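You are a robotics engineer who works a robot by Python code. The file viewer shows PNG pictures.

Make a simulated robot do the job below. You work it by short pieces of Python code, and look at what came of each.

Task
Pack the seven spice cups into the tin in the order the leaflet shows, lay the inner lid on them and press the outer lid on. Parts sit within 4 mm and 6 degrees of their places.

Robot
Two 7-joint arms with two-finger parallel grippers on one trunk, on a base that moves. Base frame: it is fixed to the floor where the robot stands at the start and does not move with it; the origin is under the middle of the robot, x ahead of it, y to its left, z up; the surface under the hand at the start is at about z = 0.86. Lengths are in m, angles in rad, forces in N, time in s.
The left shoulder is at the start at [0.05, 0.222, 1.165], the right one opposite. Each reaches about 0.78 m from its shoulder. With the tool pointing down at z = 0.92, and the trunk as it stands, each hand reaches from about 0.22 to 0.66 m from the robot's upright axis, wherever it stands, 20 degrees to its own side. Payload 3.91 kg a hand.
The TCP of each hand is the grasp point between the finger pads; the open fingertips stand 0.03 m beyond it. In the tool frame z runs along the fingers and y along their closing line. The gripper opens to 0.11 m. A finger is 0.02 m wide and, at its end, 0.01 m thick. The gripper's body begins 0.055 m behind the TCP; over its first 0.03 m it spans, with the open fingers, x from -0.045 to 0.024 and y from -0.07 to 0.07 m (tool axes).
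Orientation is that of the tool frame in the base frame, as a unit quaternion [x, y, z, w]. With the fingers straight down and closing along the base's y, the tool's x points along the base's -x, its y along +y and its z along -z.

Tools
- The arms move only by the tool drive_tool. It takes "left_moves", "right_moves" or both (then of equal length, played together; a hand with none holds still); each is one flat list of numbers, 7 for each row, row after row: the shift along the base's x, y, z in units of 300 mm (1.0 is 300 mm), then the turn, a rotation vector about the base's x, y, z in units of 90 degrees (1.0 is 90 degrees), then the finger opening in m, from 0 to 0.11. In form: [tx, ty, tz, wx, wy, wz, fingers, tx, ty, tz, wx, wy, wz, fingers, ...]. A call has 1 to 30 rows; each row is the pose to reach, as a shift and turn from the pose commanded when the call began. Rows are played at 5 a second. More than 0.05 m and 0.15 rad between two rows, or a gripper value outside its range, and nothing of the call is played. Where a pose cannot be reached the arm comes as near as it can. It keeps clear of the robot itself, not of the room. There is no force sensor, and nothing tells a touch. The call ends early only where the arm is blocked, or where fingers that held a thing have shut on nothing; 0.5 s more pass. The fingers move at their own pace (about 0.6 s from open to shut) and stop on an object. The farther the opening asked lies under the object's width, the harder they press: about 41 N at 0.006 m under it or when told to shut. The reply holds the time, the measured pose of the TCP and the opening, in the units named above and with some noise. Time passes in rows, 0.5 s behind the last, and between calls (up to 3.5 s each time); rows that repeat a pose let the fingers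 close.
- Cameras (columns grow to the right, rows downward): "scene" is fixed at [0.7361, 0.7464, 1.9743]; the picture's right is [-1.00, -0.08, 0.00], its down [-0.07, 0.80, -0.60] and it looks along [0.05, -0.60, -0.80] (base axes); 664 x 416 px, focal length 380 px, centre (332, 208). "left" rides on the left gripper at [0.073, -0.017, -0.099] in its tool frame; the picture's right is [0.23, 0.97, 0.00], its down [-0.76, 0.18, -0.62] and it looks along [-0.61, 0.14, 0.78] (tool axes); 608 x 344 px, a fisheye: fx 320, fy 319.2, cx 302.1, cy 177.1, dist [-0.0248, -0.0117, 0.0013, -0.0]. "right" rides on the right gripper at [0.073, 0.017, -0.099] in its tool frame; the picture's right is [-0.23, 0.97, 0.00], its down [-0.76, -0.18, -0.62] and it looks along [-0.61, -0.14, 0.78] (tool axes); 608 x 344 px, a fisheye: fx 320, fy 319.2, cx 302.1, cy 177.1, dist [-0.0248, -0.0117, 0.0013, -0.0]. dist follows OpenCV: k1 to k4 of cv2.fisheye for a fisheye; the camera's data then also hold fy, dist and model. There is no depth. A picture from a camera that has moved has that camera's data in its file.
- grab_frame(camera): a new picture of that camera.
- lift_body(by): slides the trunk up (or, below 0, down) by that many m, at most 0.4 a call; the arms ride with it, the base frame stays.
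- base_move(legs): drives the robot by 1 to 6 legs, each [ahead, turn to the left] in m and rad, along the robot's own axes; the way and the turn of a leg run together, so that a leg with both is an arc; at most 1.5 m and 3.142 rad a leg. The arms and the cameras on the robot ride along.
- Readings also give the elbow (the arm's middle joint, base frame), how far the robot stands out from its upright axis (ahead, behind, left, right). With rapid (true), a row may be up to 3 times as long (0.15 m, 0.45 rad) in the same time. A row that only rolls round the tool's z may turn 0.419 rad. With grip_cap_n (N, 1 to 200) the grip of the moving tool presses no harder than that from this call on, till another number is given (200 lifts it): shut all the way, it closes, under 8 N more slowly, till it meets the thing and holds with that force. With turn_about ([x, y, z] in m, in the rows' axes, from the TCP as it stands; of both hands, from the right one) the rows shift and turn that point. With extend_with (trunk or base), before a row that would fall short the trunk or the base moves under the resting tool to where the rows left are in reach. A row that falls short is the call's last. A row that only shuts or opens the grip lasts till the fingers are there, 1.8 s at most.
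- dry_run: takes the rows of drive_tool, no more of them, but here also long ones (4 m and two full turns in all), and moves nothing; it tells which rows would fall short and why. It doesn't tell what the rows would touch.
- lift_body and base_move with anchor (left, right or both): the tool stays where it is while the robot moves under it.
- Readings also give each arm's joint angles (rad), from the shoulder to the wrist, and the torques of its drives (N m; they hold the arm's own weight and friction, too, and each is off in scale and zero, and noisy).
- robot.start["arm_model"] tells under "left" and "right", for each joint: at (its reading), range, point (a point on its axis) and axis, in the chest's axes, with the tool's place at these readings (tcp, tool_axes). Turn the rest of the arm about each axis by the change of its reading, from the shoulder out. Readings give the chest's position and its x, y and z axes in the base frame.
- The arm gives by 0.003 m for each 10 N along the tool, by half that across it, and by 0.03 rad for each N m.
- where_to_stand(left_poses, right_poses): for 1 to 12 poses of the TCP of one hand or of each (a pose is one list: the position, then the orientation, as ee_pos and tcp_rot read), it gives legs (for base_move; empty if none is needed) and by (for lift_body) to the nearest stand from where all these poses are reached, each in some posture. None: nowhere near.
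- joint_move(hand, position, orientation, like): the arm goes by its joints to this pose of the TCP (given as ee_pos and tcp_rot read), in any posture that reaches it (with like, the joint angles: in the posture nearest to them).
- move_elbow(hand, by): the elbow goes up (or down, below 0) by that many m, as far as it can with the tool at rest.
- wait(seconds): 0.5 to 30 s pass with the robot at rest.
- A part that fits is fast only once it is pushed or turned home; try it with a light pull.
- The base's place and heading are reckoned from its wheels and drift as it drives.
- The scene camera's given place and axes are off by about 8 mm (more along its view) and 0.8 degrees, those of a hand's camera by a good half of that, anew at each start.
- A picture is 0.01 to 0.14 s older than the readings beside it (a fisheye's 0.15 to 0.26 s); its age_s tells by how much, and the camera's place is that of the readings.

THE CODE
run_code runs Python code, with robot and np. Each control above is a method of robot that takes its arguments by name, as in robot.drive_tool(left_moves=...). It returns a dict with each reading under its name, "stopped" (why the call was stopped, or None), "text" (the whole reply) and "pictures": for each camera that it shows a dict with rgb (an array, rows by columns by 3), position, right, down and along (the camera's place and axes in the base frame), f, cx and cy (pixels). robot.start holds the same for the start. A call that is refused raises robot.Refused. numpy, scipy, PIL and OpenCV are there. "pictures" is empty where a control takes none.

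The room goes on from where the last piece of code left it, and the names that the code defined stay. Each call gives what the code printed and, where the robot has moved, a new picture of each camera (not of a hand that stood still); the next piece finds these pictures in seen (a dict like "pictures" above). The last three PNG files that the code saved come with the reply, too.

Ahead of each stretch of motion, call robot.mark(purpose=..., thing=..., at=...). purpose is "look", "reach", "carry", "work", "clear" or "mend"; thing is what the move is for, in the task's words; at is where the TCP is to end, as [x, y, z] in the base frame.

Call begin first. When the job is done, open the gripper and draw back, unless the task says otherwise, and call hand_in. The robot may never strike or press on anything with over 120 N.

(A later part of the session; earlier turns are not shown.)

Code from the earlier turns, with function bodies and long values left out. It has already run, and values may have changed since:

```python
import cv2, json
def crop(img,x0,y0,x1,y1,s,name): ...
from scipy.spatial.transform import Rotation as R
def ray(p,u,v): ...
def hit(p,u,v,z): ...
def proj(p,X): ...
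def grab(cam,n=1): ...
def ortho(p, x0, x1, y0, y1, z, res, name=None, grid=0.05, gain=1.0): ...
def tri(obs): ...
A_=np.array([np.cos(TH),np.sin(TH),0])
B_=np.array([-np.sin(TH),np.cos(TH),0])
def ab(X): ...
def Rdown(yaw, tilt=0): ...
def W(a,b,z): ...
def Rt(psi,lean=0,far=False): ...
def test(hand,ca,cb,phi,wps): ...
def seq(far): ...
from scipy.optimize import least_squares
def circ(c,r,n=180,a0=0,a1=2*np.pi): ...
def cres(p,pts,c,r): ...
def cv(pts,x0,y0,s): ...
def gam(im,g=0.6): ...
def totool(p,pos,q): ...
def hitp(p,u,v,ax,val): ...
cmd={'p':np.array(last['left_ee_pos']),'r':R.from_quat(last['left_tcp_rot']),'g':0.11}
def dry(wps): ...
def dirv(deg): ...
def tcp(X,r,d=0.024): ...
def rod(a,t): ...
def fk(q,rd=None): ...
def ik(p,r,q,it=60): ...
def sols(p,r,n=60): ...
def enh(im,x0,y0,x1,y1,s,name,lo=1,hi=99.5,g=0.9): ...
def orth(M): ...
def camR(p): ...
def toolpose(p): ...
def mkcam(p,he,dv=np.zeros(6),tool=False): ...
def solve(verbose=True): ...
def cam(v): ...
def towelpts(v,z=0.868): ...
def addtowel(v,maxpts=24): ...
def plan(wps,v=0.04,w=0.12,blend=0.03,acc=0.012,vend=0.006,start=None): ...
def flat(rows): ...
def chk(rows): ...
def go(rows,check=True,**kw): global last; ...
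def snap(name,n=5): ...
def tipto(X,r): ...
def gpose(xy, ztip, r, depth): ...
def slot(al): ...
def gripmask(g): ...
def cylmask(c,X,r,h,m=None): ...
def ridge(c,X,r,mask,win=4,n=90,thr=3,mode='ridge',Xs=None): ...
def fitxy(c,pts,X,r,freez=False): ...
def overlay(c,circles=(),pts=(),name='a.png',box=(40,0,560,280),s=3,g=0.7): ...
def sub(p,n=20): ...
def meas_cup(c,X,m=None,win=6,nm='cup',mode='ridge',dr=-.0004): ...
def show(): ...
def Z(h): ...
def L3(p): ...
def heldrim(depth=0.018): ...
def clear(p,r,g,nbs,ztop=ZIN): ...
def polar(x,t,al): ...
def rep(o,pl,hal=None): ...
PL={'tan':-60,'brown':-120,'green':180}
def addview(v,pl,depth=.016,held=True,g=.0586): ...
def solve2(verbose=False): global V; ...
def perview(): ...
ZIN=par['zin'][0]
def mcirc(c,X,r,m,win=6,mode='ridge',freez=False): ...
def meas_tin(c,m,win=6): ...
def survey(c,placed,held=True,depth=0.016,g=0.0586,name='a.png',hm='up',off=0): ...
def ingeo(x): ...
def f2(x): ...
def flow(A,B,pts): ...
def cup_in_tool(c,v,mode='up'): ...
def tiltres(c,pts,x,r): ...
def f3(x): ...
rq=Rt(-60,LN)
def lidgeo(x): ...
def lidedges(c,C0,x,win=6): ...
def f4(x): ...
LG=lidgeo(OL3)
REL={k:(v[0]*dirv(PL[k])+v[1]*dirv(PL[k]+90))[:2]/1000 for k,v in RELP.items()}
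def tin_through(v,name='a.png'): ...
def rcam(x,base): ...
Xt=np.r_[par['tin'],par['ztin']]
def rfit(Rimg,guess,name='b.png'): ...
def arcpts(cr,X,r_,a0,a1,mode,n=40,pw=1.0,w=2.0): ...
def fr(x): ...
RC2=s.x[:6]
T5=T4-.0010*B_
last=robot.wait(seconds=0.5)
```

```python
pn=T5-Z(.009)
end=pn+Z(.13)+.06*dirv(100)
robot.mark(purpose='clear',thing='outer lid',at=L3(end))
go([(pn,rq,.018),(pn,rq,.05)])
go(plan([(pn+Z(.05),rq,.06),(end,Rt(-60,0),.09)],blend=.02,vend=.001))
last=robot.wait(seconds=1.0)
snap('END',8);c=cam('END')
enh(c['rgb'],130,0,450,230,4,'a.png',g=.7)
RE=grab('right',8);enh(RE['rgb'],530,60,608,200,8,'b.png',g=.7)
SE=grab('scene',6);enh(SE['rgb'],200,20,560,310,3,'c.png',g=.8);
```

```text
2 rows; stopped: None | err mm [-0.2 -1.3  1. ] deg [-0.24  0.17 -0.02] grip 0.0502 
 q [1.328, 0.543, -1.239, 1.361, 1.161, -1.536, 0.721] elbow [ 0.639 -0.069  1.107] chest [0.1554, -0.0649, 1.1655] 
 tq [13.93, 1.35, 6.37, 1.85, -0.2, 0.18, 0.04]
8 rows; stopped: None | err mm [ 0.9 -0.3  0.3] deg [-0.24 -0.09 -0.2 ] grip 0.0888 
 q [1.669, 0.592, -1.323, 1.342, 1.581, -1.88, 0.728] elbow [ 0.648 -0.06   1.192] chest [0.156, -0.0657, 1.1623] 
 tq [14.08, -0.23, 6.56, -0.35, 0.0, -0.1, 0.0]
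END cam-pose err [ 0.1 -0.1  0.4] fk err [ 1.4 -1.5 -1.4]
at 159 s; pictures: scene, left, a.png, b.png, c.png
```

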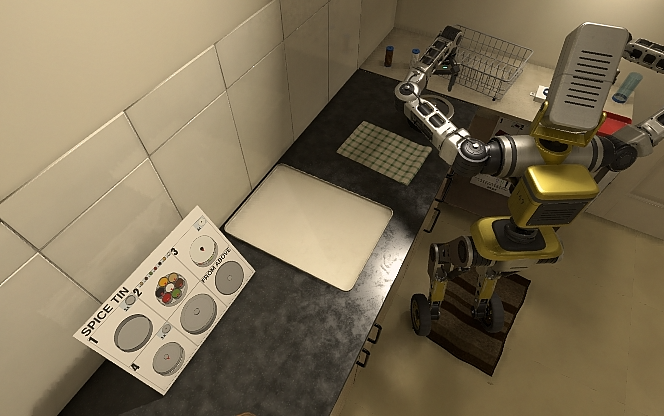

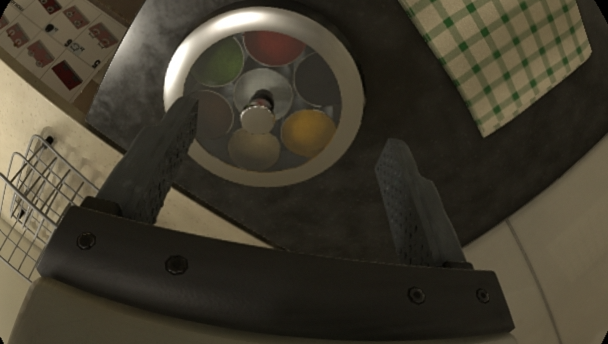

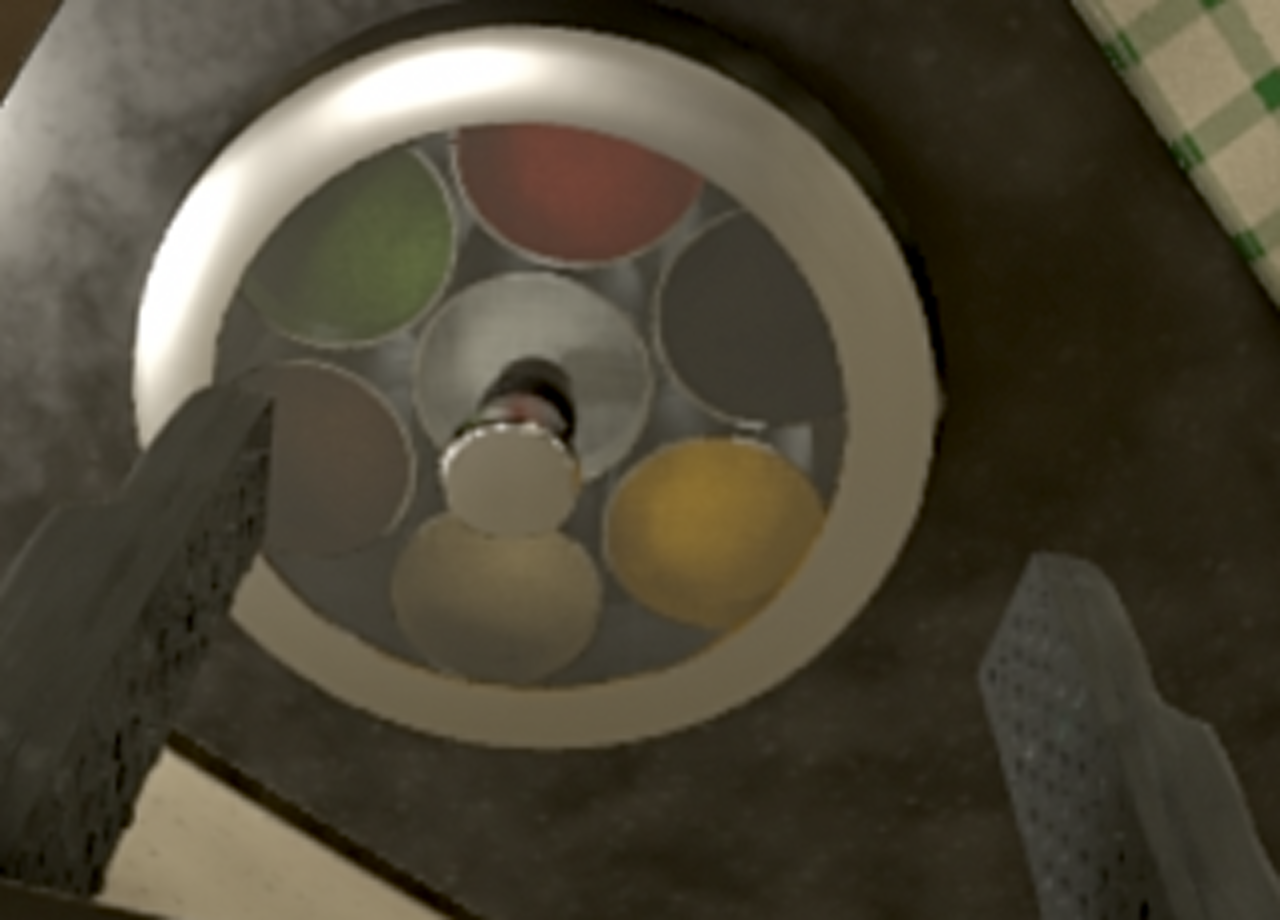

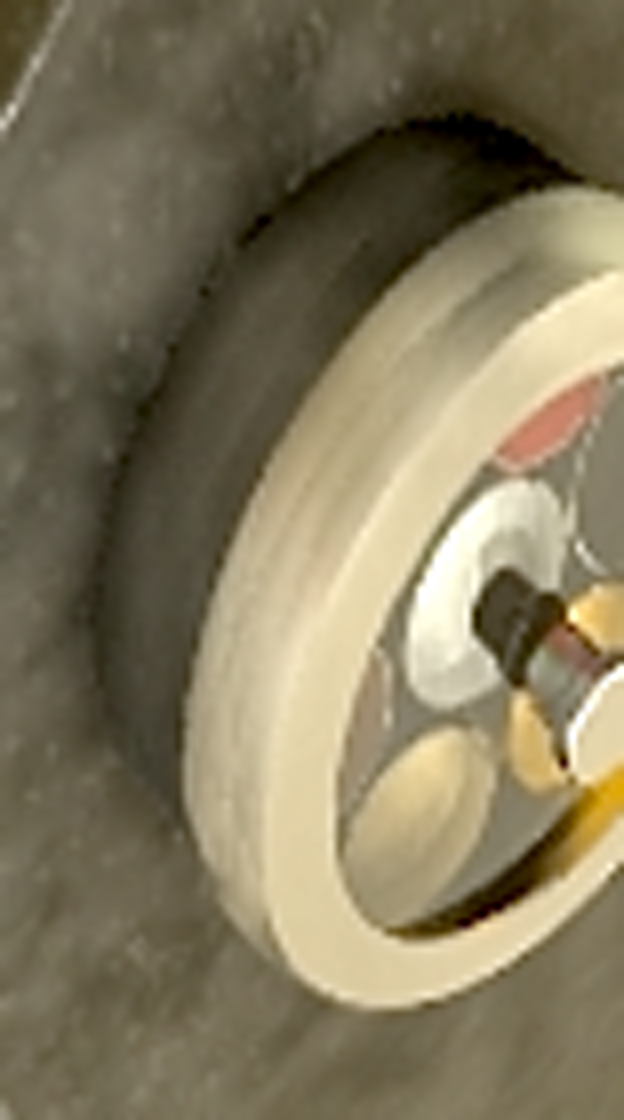

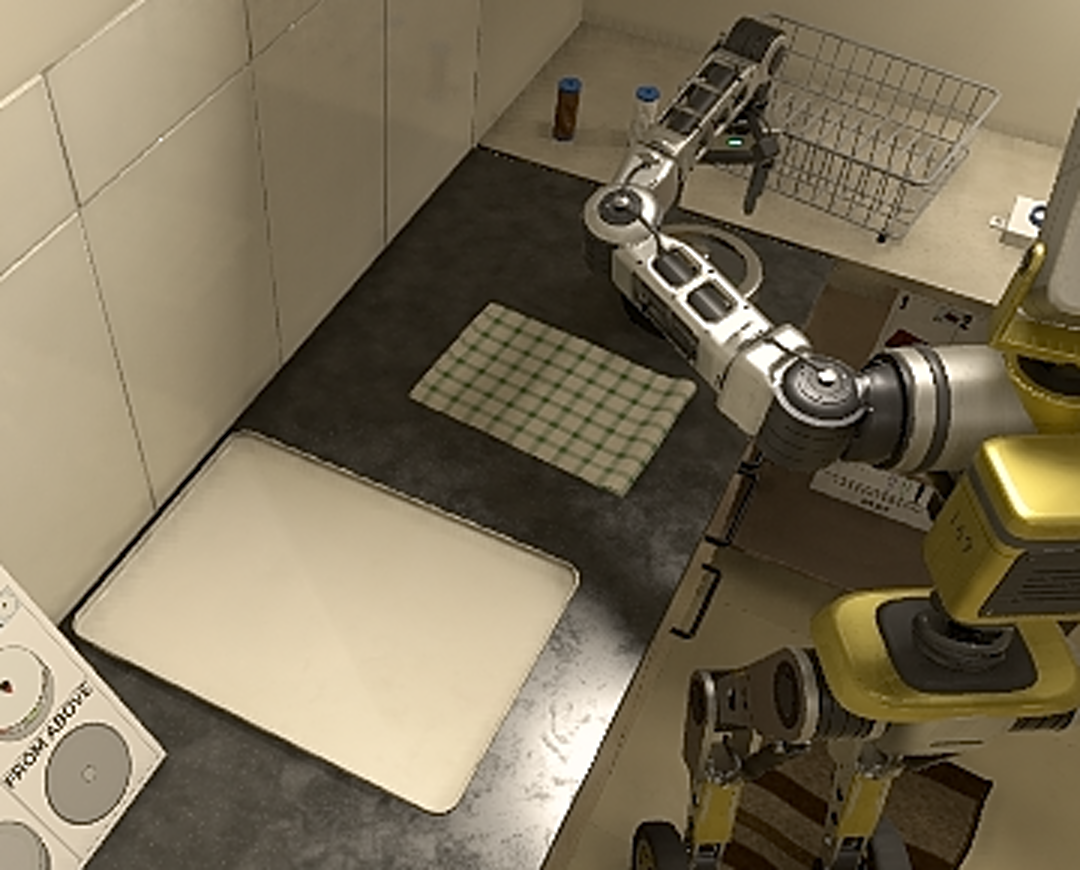

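```python
Xe=Xt+[.0008,-.001,0]
cr=rcam(RC2,RE);g0=Xe+Z(-.0075);hh=Z(LG['top'][0]-LG['bot'][0]);hw=Z(LG['win'][0]-LG['bot'][0])
a=arcpts(cr,g0,.099,100,258,1);b=arcpts(cr,g0+hh,LG['top'][1]*1.02,272,350,1);w=arcpts(cr,g0+hw,LG['win'][1]*1.02,265,345,-1);w2=arcpts(cr,g0+hw,LG['win'][1]*1.02,100,150,-1,12)
def f(x):
    n=R.from_rotvec([x[4],x[5],0]);k=x[6];e=x[7]
    return np.r_[(tiltres(cr,a,np.r_[x[:3],x[4:6]],x[3]*k)-e)/.2,(tiltres(cr,b,np.r_[x[:3]+n.apply(hh),x[4:6]],LG['top'][1]*k)-e)/.25,(tiltres(cr,np.r_[w,w2],np.r_[x[:3]+n.apply(hw),x[4:6]],LG['win'][1]*k)+e)/.4,(x[3]-.0978)/.001,((x[:3]-Xe)@A_)/.0005,(x[4:6]@B_[:2])/.005,e/.3]
s=least_squares(f,np.r_[g0,.0978,0,0,1.02,0],x_scale=[.001]*4+[.01]*3+[1],loss='soft_l1');print('right',polar(s.x,Xe,0),'z',round((s.x[2]-Xe[2])*1000,1),np.degrees(s.x[4:6]))
mm=gripmask(.089);wm=np.ones_like(mm);cv2.fillPoly(wm,[proj(c,circ(g0+hw,.070)).round().astype(np.int32)],0);mm|=wm;cylmask(c,g0+Z(.05),.017,.045,mm)
cs={}
for k in REL:
    x,pc,sd=mcirc(c,np.r_[Xe[:2]+REL[k],ZIN],.0294 if k in('tan','yellow') else .0291,mm,win=3,mode='down' if k in('tan','yellow') else 'ridge');cs[k]=x
ctr=np.mean([cs[k][:2]-REL[k] for k in cs],0);print({k:polar(cs[k],ctr,PL[k] or 0) for k in cs})
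x,p,sd=mcirc(c,g0+hw,LG['win'][1]*1.02,gripmask(.089),win=4,mode='up');print('lid',polar(x,ctr,0),sd)
```

```text
right [-0.1  1. ] z -9.0 [ 0.1359 -0.4641]
{'tan': array([62.8,  0.1]), 'brown': array([63.9,  0.1]), 'green': array([62.2, -0.6]), 'red': array([63. ,  0.1]), 'black': array([62.2,  0.3]), 'yellow': array([61.5,  0. ]), 'white': array([-0.6,  0.2])}
lid [ 0.1 -0.1] 0.3183535202797401
at 159 s; pictures: none, as the robot has not moved
```

Request:
hand_in()

```text
Handed in.
```

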